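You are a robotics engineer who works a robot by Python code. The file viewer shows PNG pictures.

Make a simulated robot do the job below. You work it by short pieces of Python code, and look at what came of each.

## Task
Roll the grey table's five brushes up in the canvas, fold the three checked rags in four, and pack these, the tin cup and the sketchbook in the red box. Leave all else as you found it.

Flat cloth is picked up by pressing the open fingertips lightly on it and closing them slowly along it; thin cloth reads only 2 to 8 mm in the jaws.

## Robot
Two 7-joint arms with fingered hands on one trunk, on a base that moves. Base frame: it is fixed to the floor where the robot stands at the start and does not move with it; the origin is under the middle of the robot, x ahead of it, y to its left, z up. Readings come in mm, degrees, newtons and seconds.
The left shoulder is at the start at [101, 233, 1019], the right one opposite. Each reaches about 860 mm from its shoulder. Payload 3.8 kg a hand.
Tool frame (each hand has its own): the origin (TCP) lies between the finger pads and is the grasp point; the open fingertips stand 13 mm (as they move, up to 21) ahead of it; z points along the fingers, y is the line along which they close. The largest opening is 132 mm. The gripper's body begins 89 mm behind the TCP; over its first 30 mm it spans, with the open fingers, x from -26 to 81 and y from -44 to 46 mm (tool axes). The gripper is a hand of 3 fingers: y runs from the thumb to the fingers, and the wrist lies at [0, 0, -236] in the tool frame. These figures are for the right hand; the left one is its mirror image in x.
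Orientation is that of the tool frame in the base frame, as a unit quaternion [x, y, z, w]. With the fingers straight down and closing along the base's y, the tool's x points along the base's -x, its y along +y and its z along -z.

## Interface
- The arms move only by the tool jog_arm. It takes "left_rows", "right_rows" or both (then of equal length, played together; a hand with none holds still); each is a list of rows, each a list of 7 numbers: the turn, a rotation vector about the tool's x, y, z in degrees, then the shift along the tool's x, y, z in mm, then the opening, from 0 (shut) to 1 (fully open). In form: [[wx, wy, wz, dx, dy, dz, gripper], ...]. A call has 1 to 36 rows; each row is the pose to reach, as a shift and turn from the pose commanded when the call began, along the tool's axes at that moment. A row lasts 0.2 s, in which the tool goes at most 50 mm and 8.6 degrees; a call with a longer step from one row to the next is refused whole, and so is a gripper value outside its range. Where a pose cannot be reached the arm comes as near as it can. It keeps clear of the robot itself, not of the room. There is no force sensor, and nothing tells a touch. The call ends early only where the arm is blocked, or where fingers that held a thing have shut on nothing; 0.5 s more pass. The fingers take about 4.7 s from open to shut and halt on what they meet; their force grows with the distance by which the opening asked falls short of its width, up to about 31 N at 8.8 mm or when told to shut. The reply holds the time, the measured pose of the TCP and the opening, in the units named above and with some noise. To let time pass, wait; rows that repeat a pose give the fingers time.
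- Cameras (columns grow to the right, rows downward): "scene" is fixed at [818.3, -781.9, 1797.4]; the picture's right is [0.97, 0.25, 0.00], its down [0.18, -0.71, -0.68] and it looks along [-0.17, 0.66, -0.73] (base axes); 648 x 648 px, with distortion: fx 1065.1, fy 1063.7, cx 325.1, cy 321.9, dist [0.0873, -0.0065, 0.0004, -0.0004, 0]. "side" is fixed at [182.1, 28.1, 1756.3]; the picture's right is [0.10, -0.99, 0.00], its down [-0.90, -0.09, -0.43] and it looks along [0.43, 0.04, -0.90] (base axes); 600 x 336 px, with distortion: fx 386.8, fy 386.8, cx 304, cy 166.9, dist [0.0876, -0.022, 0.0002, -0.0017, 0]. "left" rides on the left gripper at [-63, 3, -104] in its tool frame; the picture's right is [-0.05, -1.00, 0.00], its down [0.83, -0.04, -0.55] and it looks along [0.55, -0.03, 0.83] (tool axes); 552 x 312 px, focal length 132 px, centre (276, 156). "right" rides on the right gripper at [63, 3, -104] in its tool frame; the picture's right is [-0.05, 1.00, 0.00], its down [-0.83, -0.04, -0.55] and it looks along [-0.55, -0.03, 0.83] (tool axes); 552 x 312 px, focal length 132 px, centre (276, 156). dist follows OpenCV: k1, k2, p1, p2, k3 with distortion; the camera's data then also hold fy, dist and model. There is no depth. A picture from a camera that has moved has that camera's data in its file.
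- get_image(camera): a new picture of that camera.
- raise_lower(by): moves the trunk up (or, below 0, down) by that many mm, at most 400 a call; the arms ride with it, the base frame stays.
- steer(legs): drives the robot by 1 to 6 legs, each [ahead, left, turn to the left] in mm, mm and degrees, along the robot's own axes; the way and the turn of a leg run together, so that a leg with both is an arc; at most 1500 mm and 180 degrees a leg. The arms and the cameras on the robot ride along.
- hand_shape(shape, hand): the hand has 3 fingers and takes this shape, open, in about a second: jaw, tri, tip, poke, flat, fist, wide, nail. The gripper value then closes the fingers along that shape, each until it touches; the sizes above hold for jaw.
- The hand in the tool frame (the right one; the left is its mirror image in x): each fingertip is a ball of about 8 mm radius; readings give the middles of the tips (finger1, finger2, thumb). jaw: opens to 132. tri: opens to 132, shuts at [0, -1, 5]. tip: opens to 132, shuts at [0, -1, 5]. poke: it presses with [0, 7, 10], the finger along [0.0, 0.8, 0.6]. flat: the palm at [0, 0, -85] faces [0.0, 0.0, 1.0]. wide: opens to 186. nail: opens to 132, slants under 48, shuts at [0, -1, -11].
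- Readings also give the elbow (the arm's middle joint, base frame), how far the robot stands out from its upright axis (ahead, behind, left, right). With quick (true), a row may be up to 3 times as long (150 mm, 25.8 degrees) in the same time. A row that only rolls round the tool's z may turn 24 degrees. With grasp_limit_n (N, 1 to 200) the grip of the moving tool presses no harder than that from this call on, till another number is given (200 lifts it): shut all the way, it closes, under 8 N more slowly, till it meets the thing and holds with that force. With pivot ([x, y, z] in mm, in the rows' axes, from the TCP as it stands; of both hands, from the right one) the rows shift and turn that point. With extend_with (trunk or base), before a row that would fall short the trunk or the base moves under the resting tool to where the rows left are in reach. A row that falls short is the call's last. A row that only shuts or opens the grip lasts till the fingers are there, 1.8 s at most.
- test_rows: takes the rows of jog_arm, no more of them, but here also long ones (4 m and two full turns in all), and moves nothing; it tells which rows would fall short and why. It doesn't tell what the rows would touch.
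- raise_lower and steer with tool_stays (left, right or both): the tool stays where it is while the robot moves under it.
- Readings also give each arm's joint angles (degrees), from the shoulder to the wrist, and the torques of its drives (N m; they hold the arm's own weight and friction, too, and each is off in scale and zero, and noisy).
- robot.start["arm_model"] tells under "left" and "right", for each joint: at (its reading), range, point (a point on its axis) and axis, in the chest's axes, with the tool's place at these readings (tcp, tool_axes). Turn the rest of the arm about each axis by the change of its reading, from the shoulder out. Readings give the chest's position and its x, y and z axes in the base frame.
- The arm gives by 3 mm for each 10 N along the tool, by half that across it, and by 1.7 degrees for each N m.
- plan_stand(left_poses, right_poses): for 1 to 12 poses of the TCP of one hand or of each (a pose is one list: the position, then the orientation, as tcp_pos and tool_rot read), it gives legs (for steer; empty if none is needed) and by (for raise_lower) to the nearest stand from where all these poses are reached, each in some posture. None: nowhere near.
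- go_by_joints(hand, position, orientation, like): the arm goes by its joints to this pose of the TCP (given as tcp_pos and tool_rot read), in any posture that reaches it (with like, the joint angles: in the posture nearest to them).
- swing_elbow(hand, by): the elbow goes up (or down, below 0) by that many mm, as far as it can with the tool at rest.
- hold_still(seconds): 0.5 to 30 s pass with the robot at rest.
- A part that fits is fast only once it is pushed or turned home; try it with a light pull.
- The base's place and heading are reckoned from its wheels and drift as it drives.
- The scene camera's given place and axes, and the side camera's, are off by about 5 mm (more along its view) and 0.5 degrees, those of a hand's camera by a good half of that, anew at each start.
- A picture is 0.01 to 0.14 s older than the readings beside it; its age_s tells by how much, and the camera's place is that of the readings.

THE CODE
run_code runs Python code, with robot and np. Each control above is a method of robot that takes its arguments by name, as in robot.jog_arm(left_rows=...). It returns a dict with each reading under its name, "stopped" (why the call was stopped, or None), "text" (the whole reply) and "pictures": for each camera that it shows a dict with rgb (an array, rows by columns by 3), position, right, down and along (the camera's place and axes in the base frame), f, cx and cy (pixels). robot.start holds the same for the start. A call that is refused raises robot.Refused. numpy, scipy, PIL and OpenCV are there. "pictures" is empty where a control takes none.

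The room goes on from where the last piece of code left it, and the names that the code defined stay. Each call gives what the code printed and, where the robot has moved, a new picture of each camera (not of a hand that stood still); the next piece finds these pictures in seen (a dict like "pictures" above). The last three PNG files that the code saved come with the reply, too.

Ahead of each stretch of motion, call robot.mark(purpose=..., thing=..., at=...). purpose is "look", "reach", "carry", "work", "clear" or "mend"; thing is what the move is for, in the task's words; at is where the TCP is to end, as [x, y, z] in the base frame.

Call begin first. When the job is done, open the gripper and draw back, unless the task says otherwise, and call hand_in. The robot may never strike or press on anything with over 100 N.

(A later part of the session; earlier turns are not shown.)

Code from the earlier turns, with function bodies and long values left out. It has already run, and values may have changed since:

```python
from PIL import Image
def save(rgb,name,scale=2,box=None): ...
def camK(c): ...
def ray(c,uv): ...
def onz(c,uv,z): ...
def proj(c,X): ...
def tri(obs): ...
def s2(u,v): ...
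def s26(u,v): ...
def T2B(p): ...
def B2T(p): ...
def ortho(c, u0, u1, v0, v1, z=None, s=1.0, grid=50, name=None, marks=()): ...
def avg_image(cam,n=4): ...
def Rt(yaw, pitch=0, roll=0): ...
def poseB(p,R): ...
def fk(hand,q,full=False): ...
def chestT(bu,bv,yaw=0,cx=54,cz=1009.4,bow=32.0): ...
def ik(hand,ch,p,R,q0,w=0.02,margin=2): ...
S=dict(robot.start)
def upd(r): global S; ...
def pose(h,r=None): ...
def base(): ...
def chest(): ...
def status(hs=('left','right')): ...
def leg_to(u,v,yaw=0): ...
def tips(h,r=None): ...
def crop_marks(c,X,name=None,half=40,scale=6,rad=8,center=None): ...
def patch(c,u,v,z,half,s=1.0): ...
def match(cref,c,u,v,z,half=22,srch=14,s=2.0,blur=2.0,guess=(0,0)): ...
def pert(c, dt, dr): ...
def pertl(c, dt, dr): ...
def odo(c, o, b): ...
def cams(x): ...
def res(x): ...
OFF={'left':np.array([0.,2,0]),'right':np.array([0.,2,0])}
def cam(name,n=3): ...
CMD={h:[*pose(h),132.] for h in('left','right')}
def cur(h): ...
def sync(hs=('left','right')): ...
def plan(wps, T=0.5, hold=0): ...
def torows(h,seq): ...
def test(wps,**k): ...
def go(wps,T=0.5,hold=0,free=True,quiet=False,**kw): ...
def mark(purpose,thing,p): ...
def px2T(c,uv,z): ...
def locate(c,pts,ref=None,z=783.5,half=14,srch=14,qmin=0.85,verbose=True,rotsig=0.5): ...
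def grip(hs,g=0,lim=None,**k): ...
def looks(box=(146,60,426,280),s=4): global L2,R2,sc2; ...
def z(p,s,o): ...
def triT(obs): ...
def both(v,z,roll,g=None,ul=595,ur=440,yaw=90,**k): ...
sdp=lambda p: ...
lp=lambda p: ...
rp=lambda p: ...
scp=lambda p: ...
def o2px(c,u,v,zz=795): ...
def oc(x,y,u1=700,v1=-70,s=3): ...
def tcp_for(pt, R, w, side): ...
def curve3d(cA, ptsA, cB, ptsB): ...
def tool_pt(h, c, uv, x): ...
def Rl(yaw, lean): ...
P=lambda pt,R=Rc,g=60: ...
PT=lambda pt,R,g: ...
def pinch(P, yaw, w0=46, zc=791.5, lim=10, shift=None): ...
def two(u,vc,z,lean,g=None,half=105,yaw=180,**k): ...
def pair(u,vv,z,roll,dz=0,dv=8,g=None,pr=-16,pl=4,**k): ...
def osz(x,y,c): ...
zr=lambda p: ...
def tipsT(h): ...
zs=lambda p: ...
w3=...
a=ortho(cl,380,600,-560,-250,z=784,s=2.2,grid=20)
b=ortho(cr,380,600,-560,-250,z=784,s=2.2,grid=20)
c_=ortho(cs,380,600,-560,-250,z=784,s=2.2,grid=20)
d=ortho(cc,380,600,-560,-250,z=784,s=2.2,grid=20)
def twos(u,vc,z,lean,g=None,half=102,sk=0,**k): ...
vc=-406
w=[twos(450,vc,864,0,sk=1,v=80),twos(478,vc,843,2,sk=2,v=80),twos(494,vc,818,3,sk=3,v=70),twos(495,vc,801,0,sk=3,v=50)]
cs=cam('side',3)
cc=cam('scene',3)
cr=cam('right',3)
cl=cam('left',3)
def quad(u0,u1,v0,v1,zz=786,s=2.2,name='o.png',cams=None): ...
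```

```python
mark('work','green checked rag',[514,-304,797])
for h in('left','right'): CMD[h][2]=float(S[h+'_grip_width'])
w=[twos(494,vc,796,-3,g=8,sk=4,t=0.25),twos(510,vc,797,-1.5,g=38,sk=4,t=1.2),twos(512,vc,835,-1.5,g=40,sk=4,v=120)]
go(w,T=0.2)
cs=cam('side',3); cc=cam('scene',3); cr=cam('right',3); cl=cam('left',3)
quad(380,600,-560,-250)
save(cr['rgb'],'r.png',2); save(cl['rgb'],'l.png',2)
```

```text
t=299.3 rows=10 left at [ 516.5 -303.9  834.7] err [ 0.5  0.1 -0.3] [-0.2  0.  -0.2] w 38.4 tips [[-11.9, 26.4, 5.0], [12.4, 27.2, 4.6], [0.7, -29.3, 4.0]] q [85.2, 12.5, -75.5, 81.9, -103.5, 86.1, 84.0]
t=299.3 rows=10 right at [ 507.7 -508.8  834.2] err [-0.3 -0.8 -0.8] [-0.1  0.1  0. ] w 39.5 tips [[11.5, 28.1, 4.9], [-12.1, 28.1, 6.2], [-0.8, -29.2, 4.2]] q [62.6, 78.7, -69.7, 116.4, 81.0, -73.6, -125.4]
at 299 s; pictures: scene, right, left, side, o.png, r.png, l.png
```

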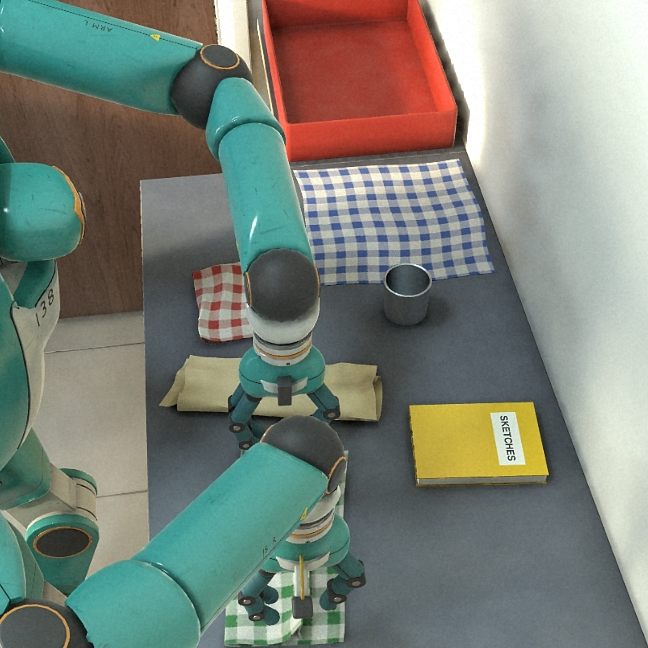

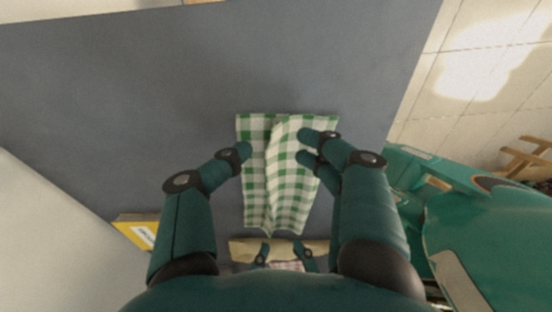

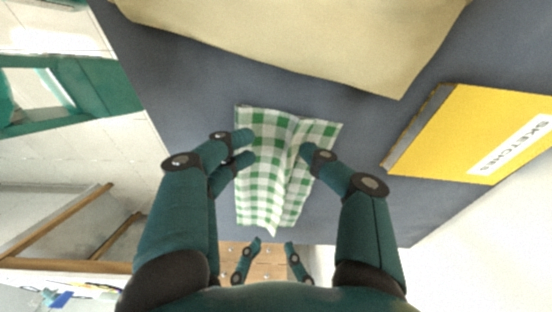

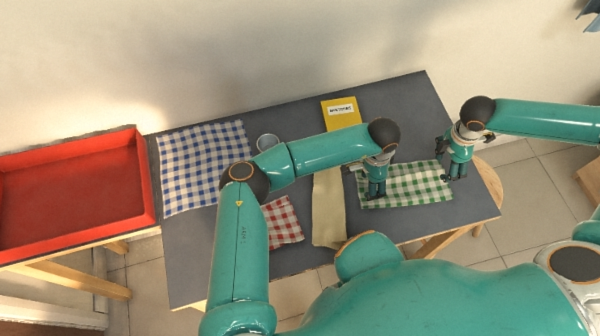

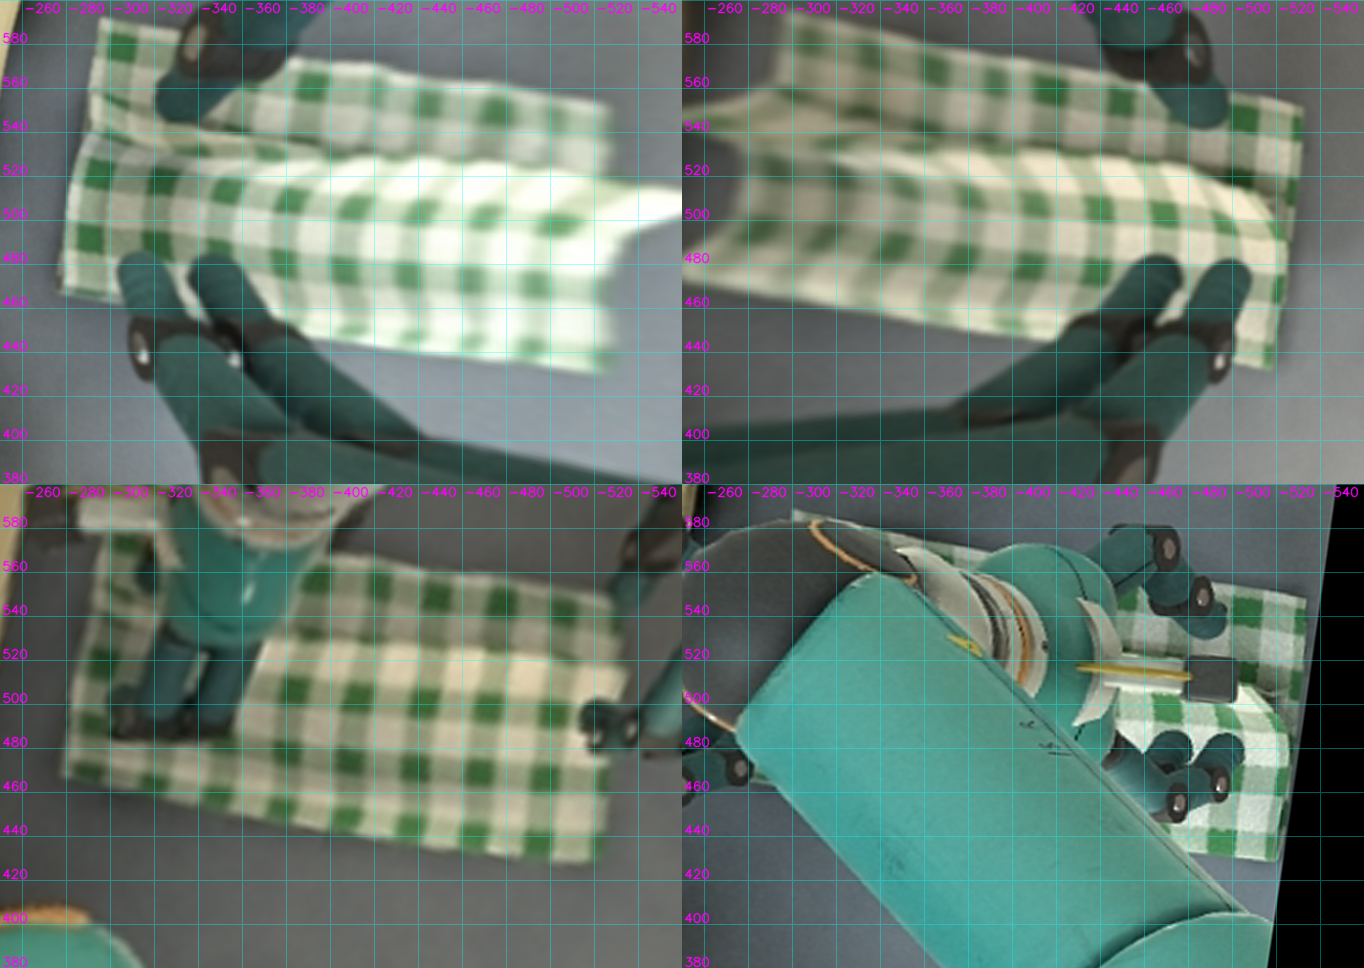

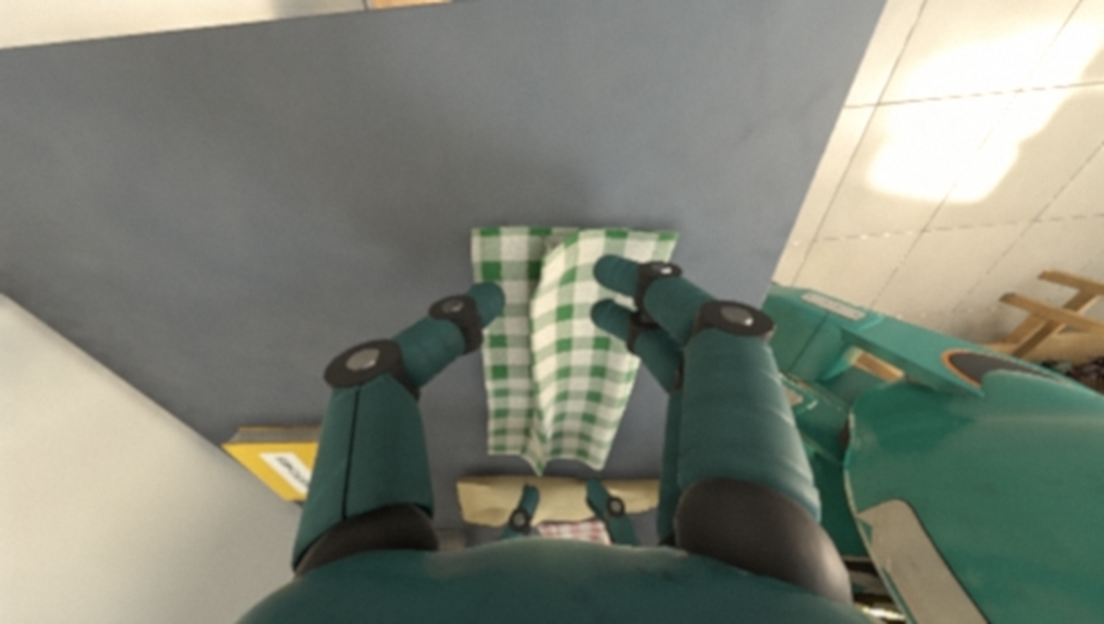

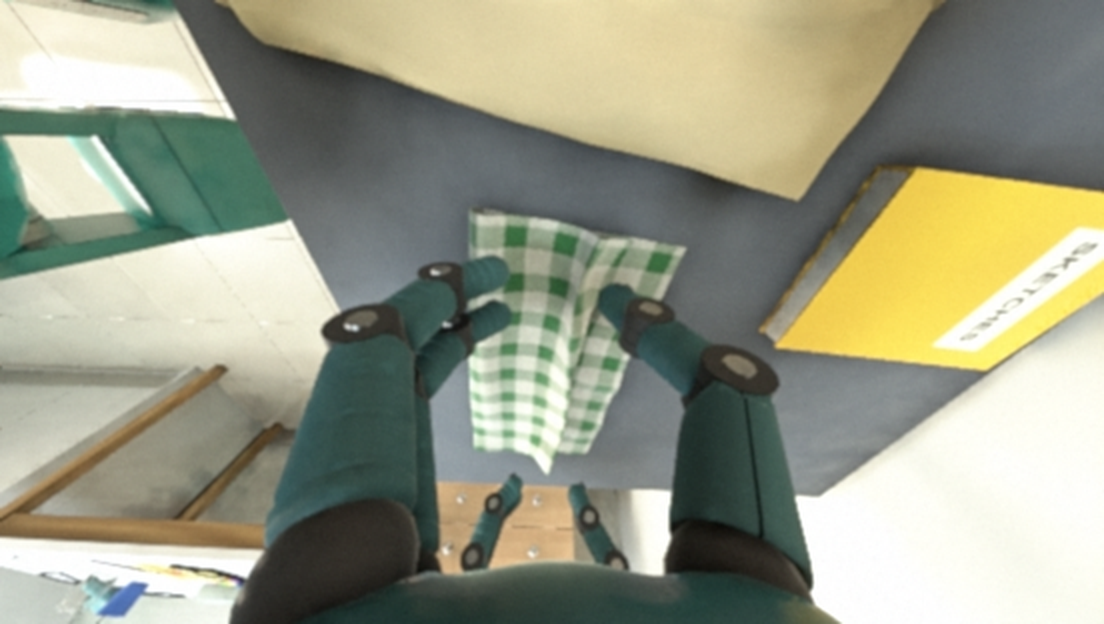

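```python
cr=cam('right',5); cl=cam('left',5); cc=cam('scene',5)
save(cr['rgb'],'r.png',7,(225,100,350,245)); save(cl['rgb'],'l.png',7,(225,95,350,245)); save(cc['rgb'],'sc.png',7,(215,555,365,648))
print(B2T(cl['position']),B2T(cr['position']))
```

```text
[ 517.2 -242.   938.3] [ 505.8 -571.4  938.6]
at 299 s; pictures: r.png, l.png, sc.png
```

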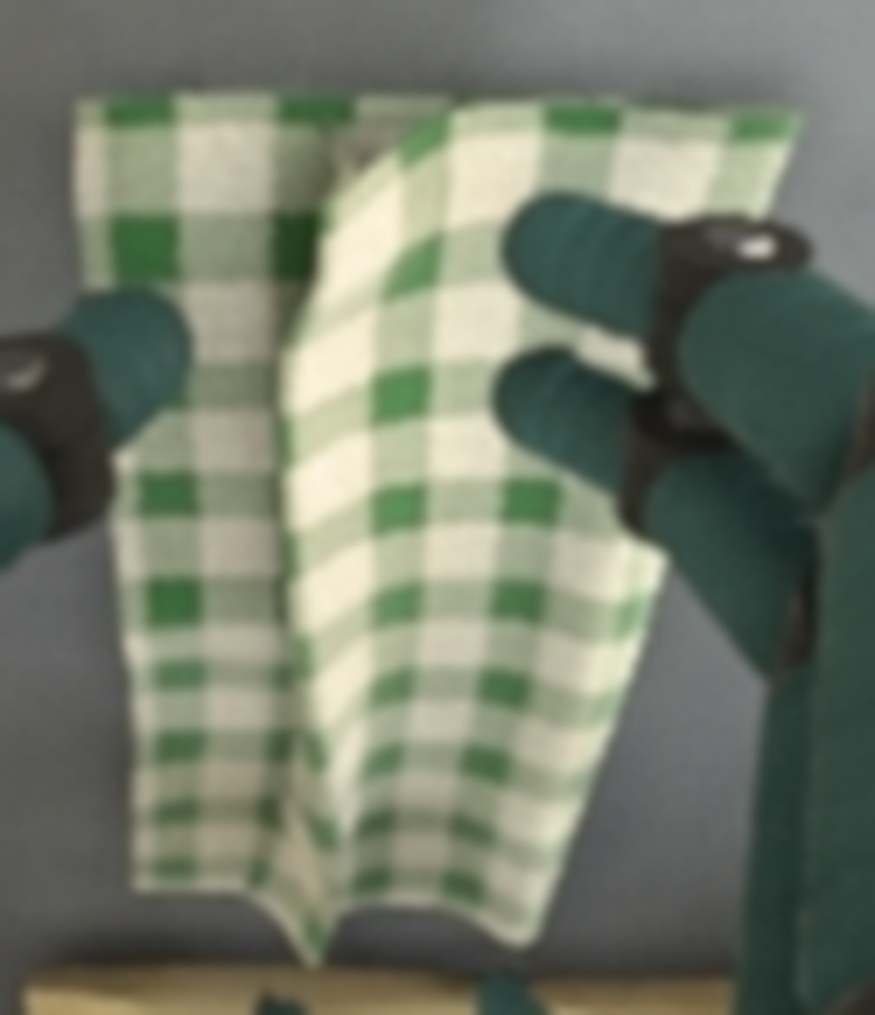

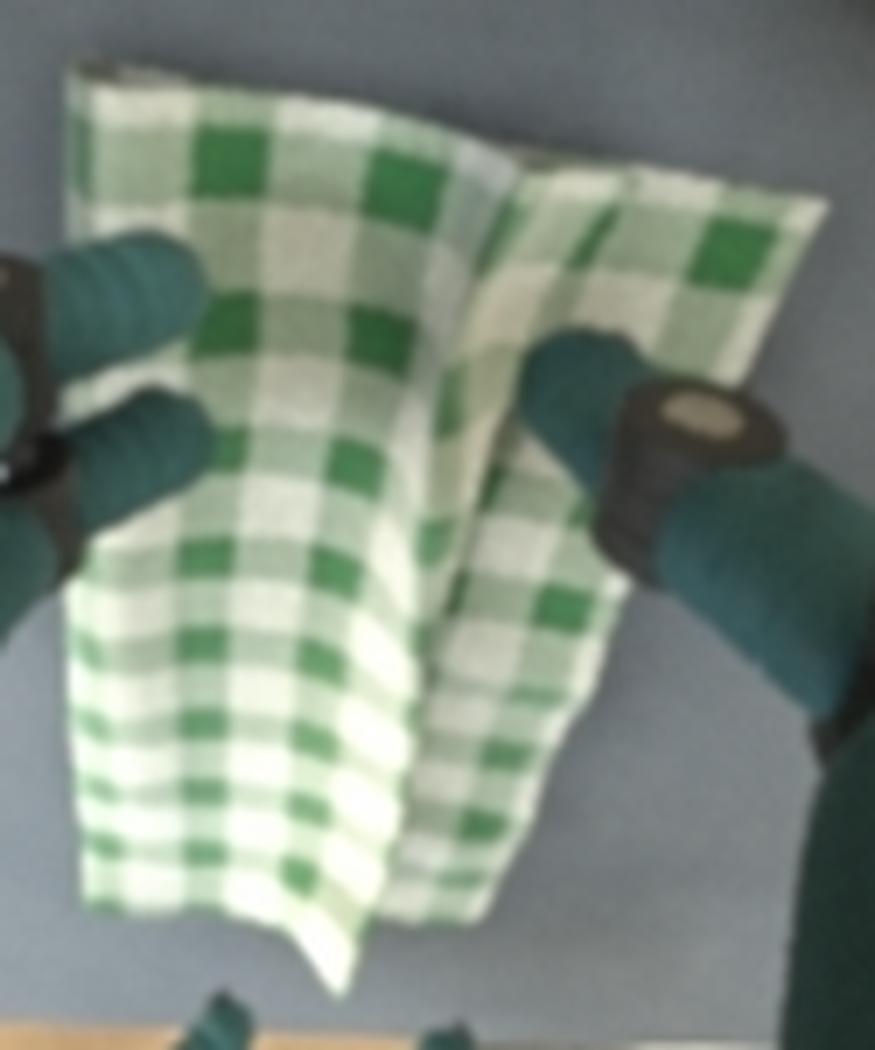

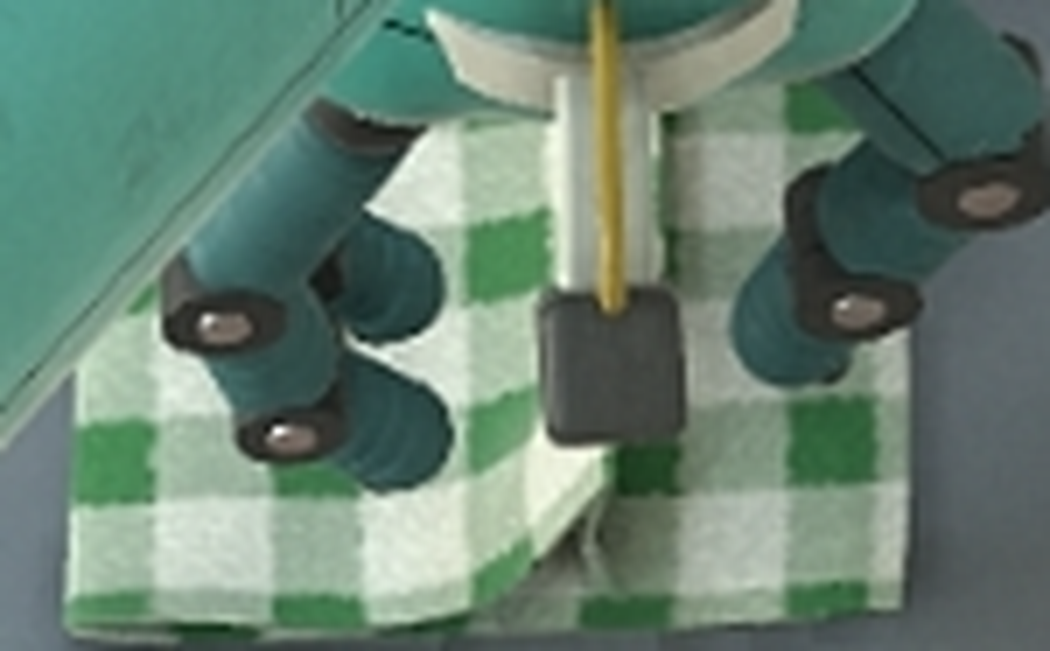

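```python
mark('mend','green checked rag',[487,-303,803])
w=[{'left':([492,-304,826],Rl(173,-1.5),30),'right':([462,-503,826],Rl(174,-1.5),30),'v':120},{'left':([487,-303,804],Rl(171,-1.5),25),'right':([456,-502,804],Rl(173,-1.5),25),'v':70}]
go(w,T=0.3)
cr=cam('right',3); cl=cam('left',3)
print(tipsT('left'),tipsT('right'))
a=ortho(cl,440,600,-380,-260,z=789,s=4,grid=20,marks=tipsT('left'))
b=ortho(cr,410,570,-560,-440,z=789,s=4,grid=20,marks=tipsT('right'))
Image.fromarray(np.hstack([a,b])).save('o.png')
```

```text
t=300.8 rows=5 left at [ 487.2 -302.7  804.2] err [0.2 0.3 0.2] [ 0.4 -0.2  0.3] w 24.3 tips [[-12.0, 21.4, 4.9], [11.9, 19.4, 5.6], [-0.6, -21.2, 3.8]] q [82.7, 11.6, -79.2, 85.4, -106.3, 84.2, 82.4]
t=300.8 rows=5 right at [ 455.7 -502.4  804.1] err [-0.3 -0.4  0.1] [ 0.  -0.   0.3] w 24.3 tips [[11.6, 19.5, 4.6], [-12.8, 18.6, 4.6], [0.3, -19.8, 5.3]] q [56.4, 80.9, -71.5, 125.0, 73.3, -69.4, -114.0]
[[ 467.7 -287.6  799.9]
 [ 466.1 -311.5  799. ]
 [ 508.1 -305.3  799.9]] [[ 434.9 -511.6  800. ]
 [ 438.6 -487.5  800. ]
 [ 475.2 -505.   798.3]]
at 301 s; pictures: scene, right, left, side, o.png
```

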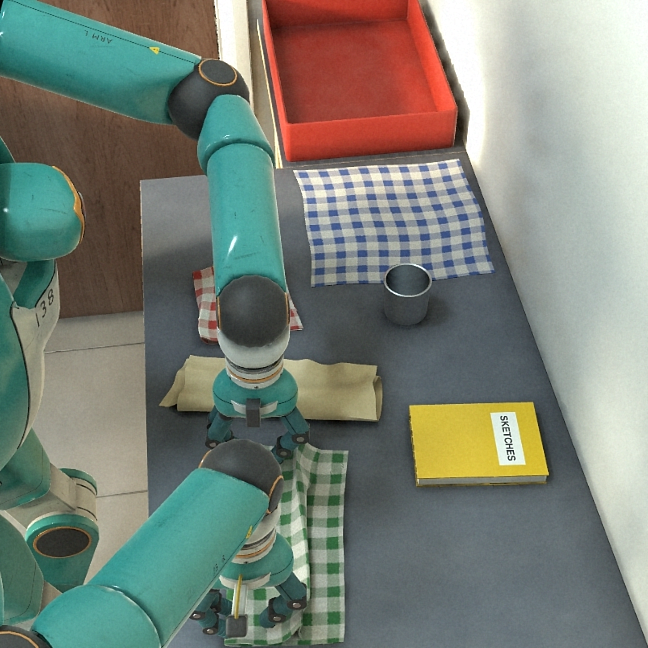

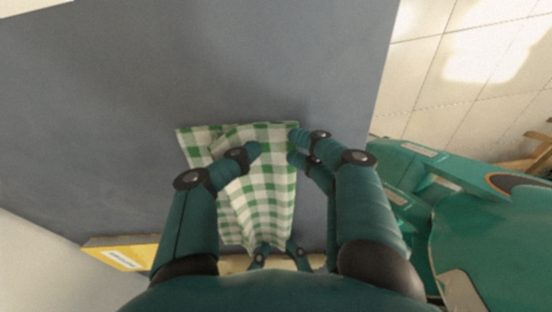

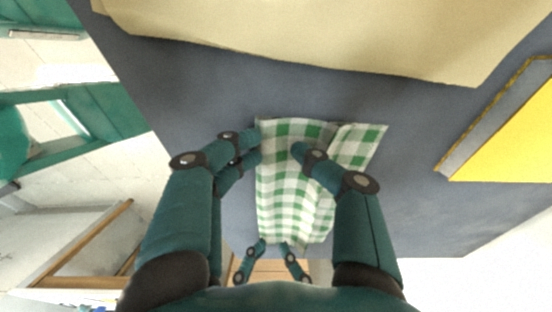

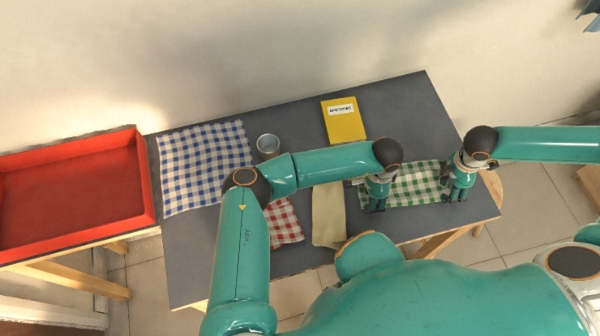

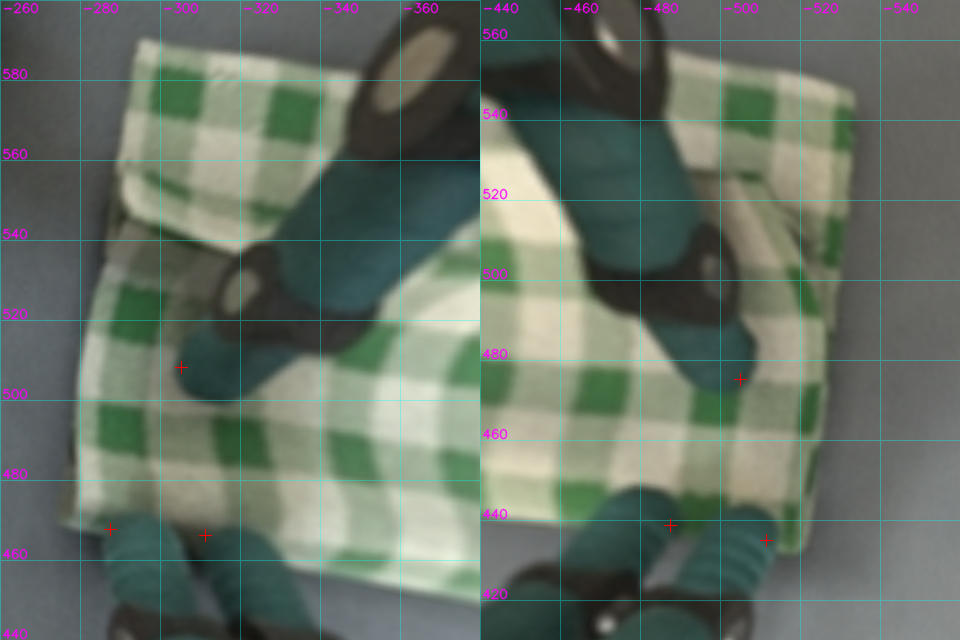

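```python
mark('mend','green checked rag',[490,-303,793])
r=pinch({'left':(490,-303),'right':(459.5,-502)},{'left':171,'right':173},w0=25,zc=793)
cr=cam('right',3); cl=cam('left',3)
save(cr['rgb'],'r.png',2); save(cl['rgb'],'l.png',2)
```

```text
t=301.9 rows=3 left at [ 490.6 -303.6  796.2] err [ 0.6 -0.6  3.2] [-0.3 -0.5 -0.2] w 25.3 tips [[-12.0, 21.4, 4.9], [11.9, 19.4, 5.6], [0.2, -21.4, 4.1]] q [82.0, 11.4, -79.7, 84.1, -107.0, 82.8, 81.0]
t=301.9 rows=3 right at [ 459.6 -502.2  795.4] err [ 0.1 -0.2  2.4] [-0.1 -0.4  0.3] w 24.9 tips [[11.5, 21.0, 5.4], [-12.0, 20.7, 5.2], [0.3, -19.8, 5.3]] q [55.8, 79.6, -71.8, 123.4, 72.3, -69.0, -114.3]
t=302.8 rows=2 left at [ 489.8 -304.1  793.9] err [-0.2 -1.1  0.9] [-0.3 -0.2 -0.1] w 17.3 tips [[-11.3, 13.1, 2.7], [12.3, 10.2, 2.2], [-0.2, -9.8, 0.8]] q [81.9, 10.8, -79.1, 82.0, -105.0, 83.3, 79.0]
t=302.8 rows=2 right at [ 460.  -502.   793.5] err [0.5 0.  0.5] [-0.1 -0.2 -0.1] w 15.8 tips [[11.8, 11.4, 3.3], [-12.1, 11.4, 3.3], [0.7, -9.3, 1.2]] q [56.4, 78.7, -71.8, 121.6, 74.9, -70.1, -115.6]
t=303.6 rows=1 left at [ 489.9 -303.6  794.1] err [-0.1 -0.6  1.1] [-0.1 -0.  -0.1] w 9.9 tips [[-11.6, 9.6, 2.9], [11.7, 8.0, 2.9], [0.2, -8.5, 1.9]] q [81.8, 10.9, -79.1, 81.9, -104.9, 83.3, 78.9]
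t=303.6 rows=1 right at [ 460.  -501.7  793.9] err [0.5 0.3 0.9] [-0.1 -0.2 -0.1] w 9.9 tips [[12.1, 9.8, 3.0], [-12.3, 10.0, 4.2], [0.2, -8.3, 0.6]] q [56.4, 78.7, -71.8, 121.5, 74.9, -70.0, -115.7]
at 304 s; pictures: scene, right, left, side, r.png, l.png
```

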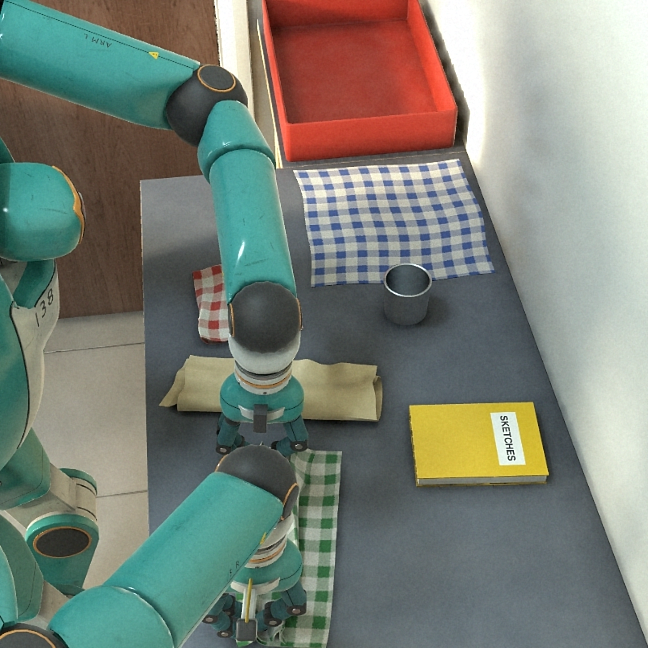

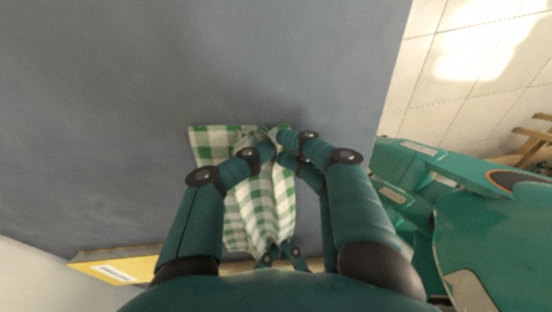

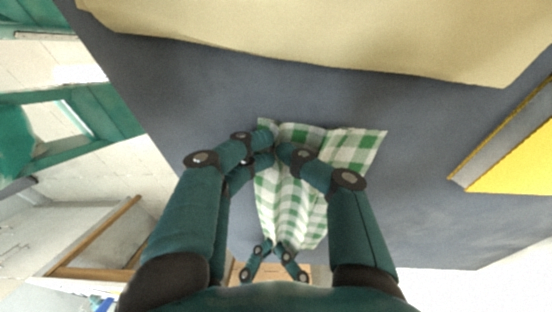

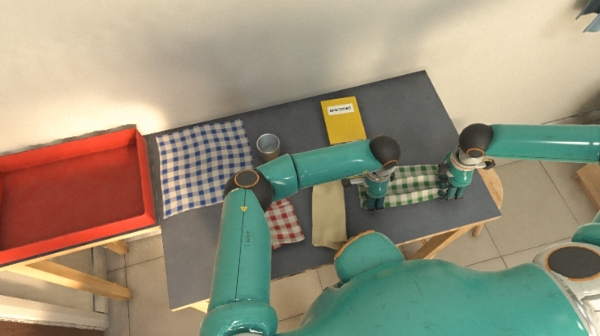

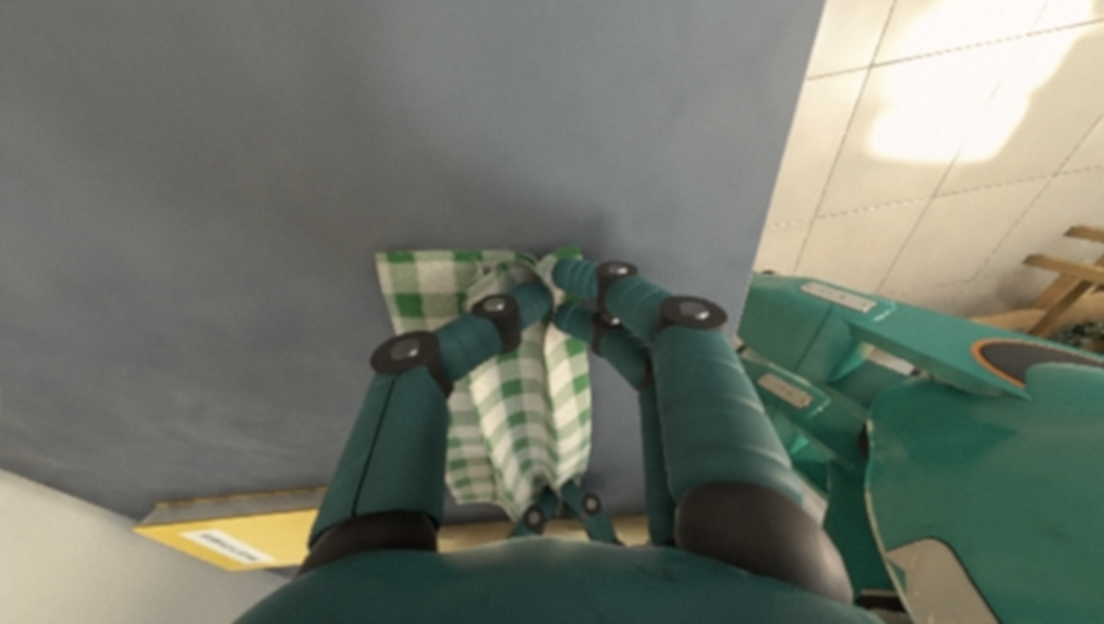

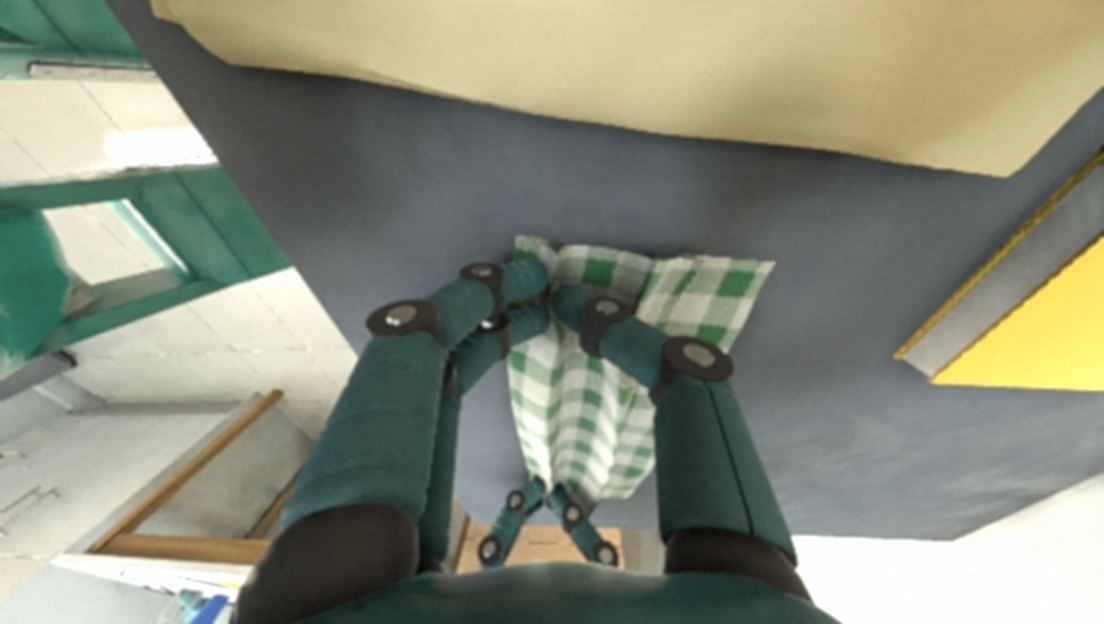

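```python
mark('mend','green checked rag',[545,-303,905])
vc=-403
go([twos(490,vc,830,-2,half=99.5,sk=12,v=120),twos(530,vc,885,0,half=100.5,sk=3,v=130),twos(542,vc,905,0,half=100.5,sk=0,v=100)],T=0.4)
cs=cam('side',1); cc=cam('scene',1); cr=cam('right',1); cl=cam('left',1)
save(cr['rgb'],'r.png',6,(215,85,345,265)); save(cl['rgb'],'l.png',6,(215,85,345,265)); save(cc['rgb'],'sc.png',5,(270,480,400,648))
```

```text
t=305.7 rows=8 left at [ 542.  -302.5  905.4] err [ 0.  -0.   0.4] [0.3 0.  0. ] w 5.5 tips [[-12.5, 10.0, 3.6], [11.6, 6.7, 4.7], [0.0, -7.9, 2.4]] q [91.9, 14.6, -70.9, 80.9, -98.6, 91.3, 84.6]
t=305.7 rows=8 right at [ 542.6 -503.5  905.6] err [0.6 0.  0.6] [-0.2  0.1  0. ] w 6.3 tips [[11.9, 8.4, 3.0], [-11.8, 8.0, 4.1], [-0.9, -7.3, 1.9]] q [69.4, 78.8, -64.3, 113.7, 87.8, -81.7, -129.8]
at 306 s; pictures: scene, right, left, side, r.png, l.png, sc.png
```

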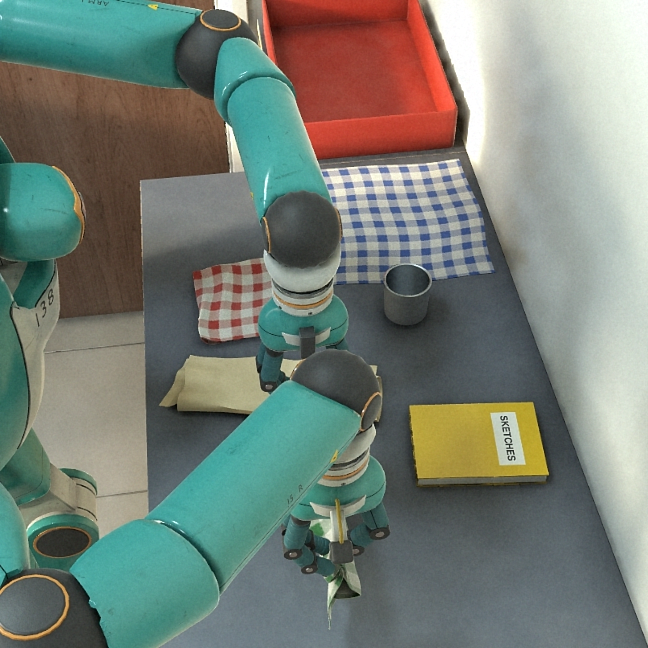

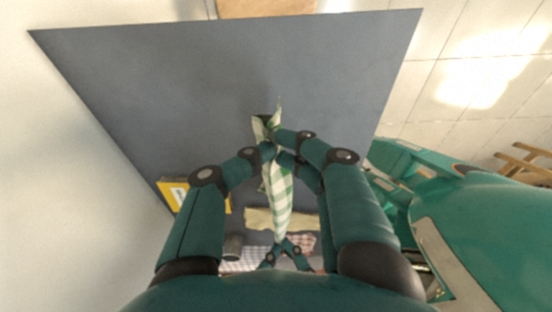

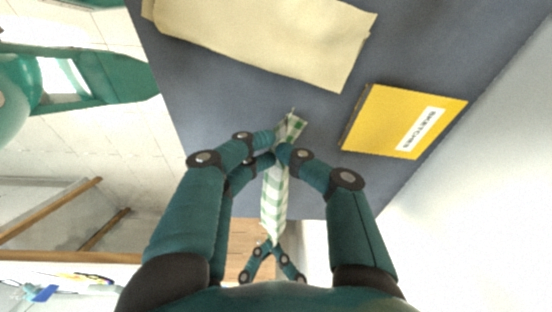

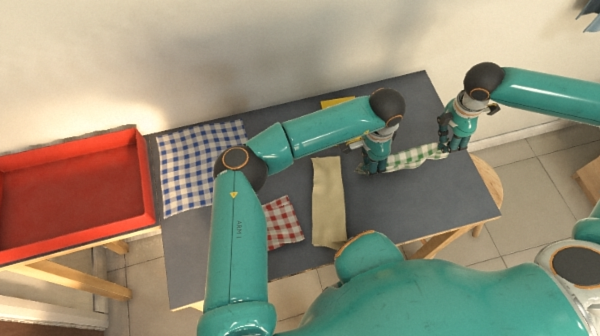

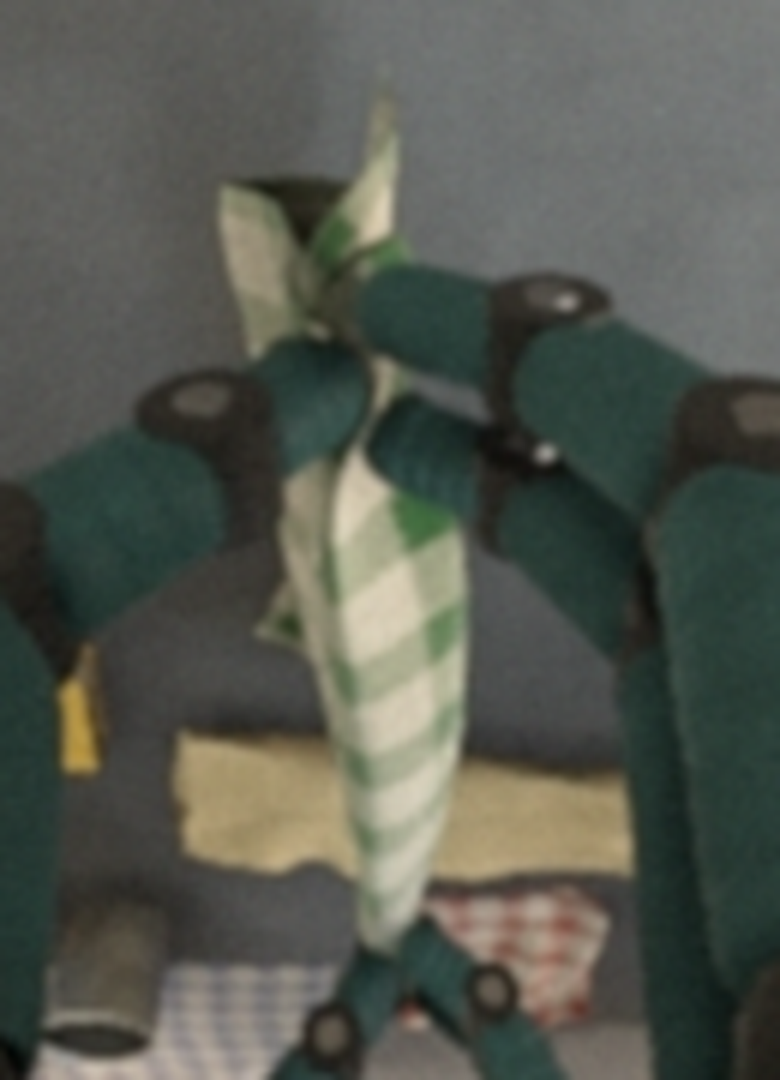

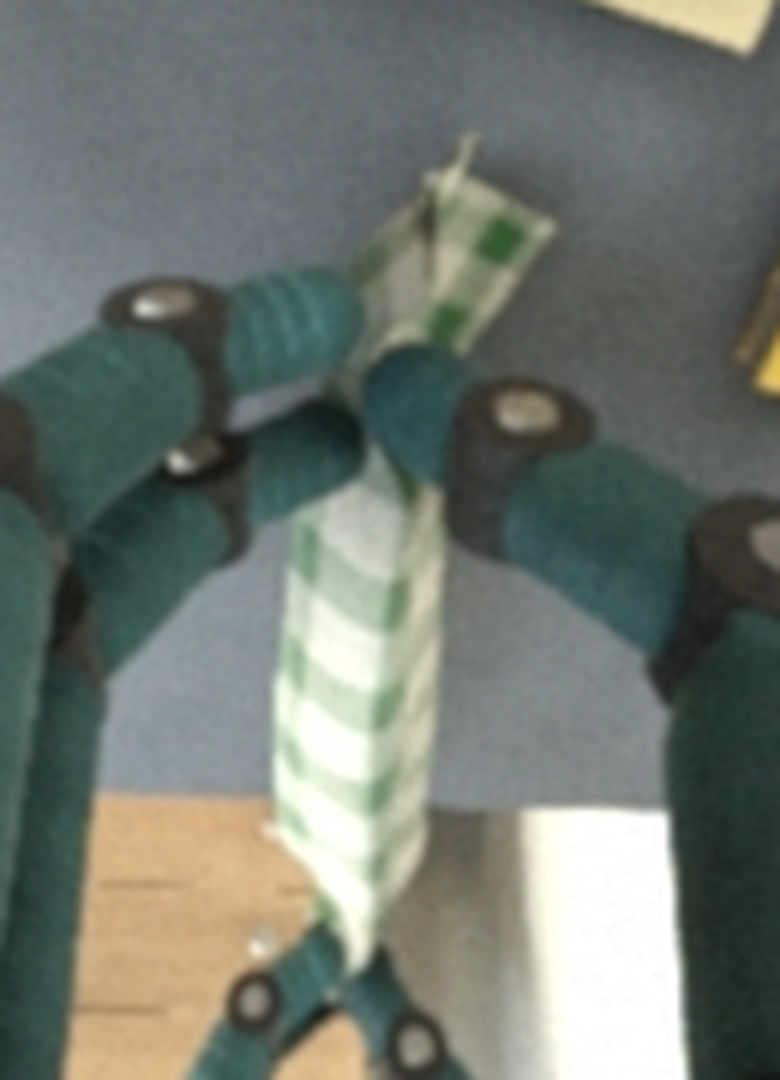

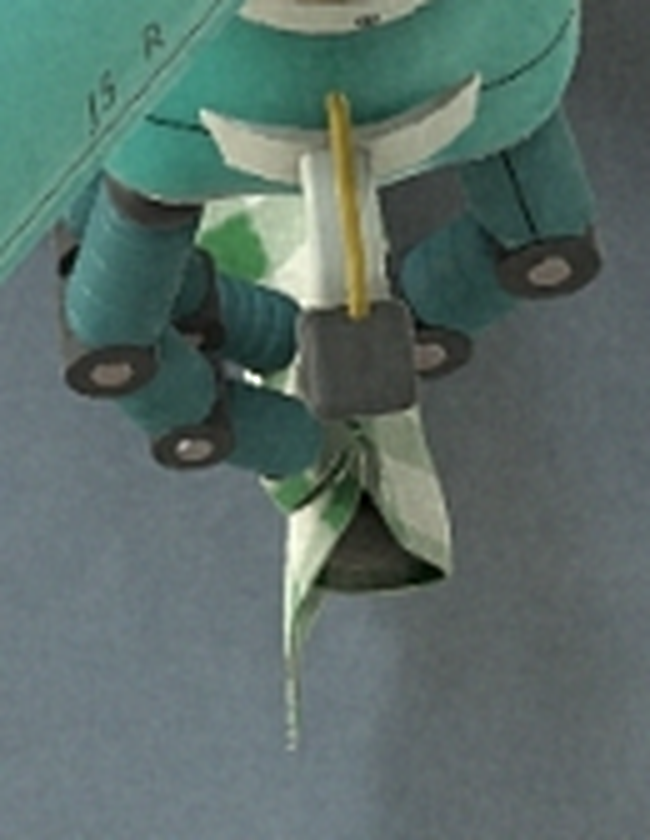

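```python
cs=cam('side',1); cc=cam('scene',1); cr=cam('right',1); cl=cam('left',1)
save(cs['rgb'],'s.png',9,(360,120,480,190)); save(cr['rgb'],'r.png',6,(215,85,345,265)); save(cc['rgb'],'sc.png',5,(270,480,400,648))
print(triT([(cc,z((292,748),5,(270,480))),(cr,z((383,75),6,(215,85)))]))
print(triT([(cc,z((450,575),5,(270,480))),(cr,z((220,185),6,(215,85)))]))
```

```text
(array([ 535.3, -531.9,  810.6]), [2.7, 2.7])
(array([ 567. , -524.7,  861.6]), [2.8, 2.8])
at 306 s; pictures: s.png, r.png, sc.png
```

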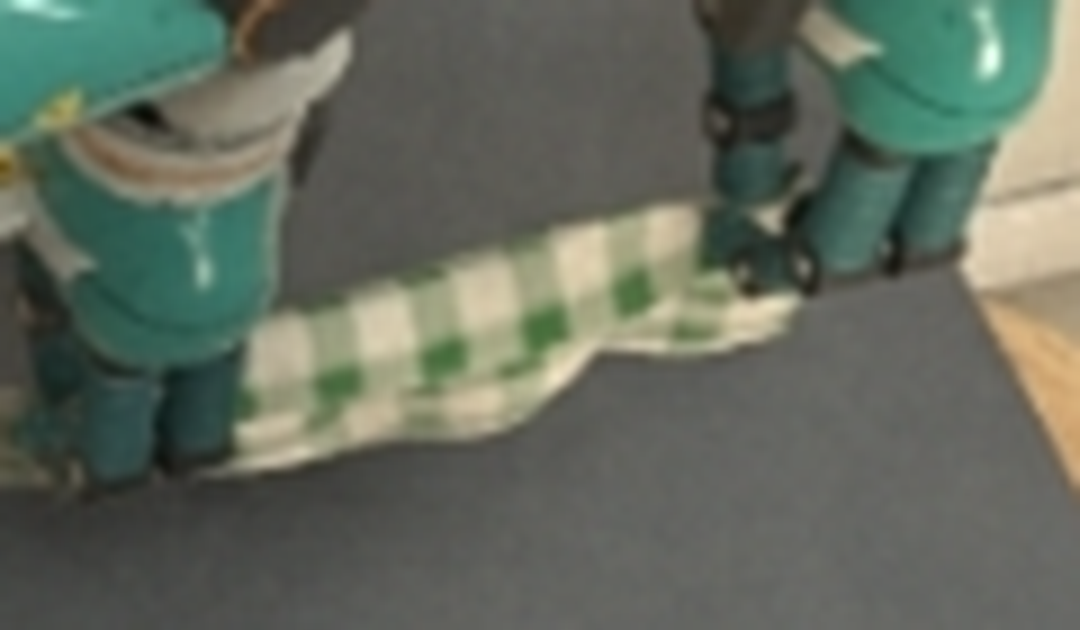

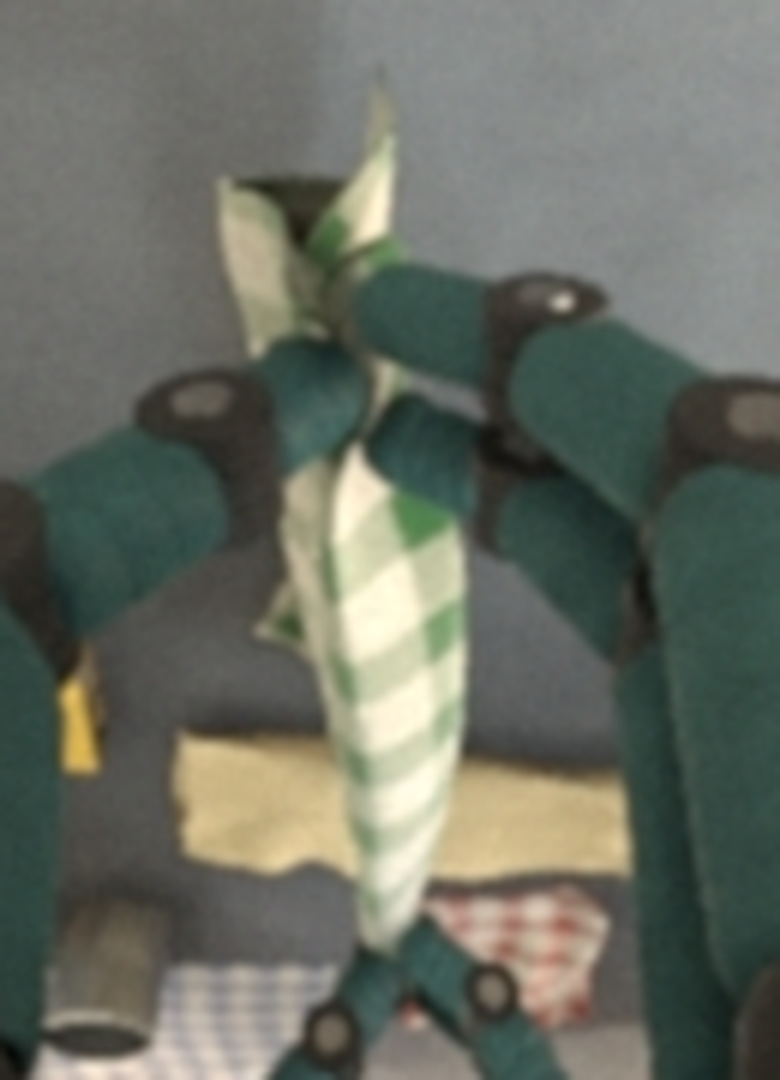

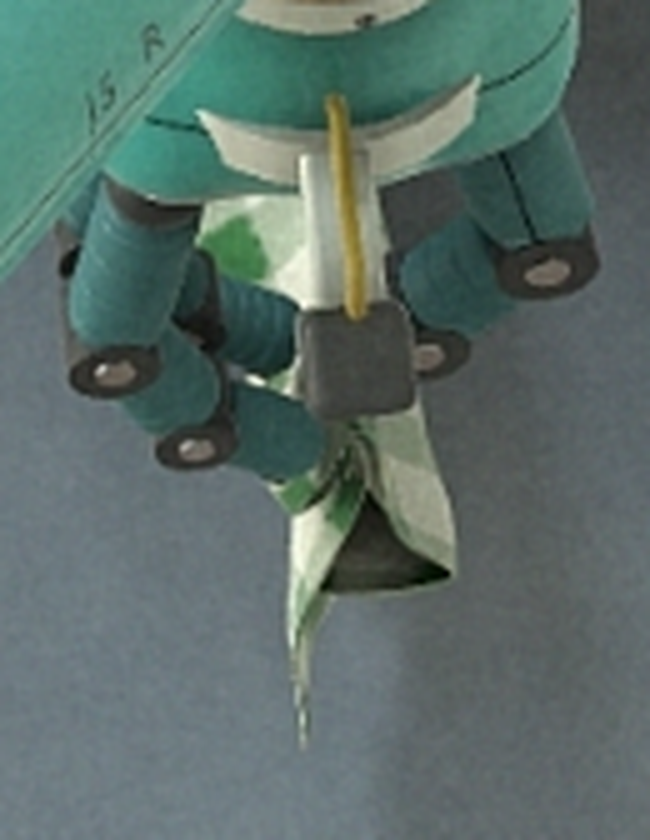

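```python
mark('mend','green checked rag',[542,-303,905])
def rows_direct(seq,**kw):
    # seq: list of {hand:(p,R,g)} ; one row each, no smoothing
    Pn={h:[(np.array(s[h][0],float)+OFF[h],s[h][1],CMD[h][2] if s[h][2] is None else s[h][2]) for s in seq] for h in('left','right') if h in seq[0]}
    r=upd(robot.jog_arm(**{h+'_rows':torows(h,s) for h,s in Pn.items()},**kw))
    for h,s in Pn.items(): CMD[h]=[s[-1][0].copy(),s[-1][1].copy(),float(s[-1][2])]
    if r.get('stopped'): print(r['text']); sync(Pn.keys())
    for h in Pn: print(S['t'],h,pose(h)[0]-OFF[h],S[h+'_grip_width'])
    return r
seq=[twos(u,vc,zz,0,half=100.5) for u,zz in[(564,912),(520,912),(564,912),(520,912),(542,905)]]
rows_direct(seq)
cs=cam('side',1); cc=cam('scene',1); cr=cam('right',1); cl=cam('left',1)
save(cr['rgb'],'r.png',6,(215,85,345,265)); save(cl['rgb'],'l.png',6,(215,85,345,265)); save(cc['rgb'],'sc.png',5,(270,480,400,648))
```

```text
308.5 left [ 542.4 -302.7  904.8] 5.5
308.5 right [ 542.  -504.2  904. ] 4.0
at 309 s; pictures: scene, side, r.png, l.png, sc.png
```

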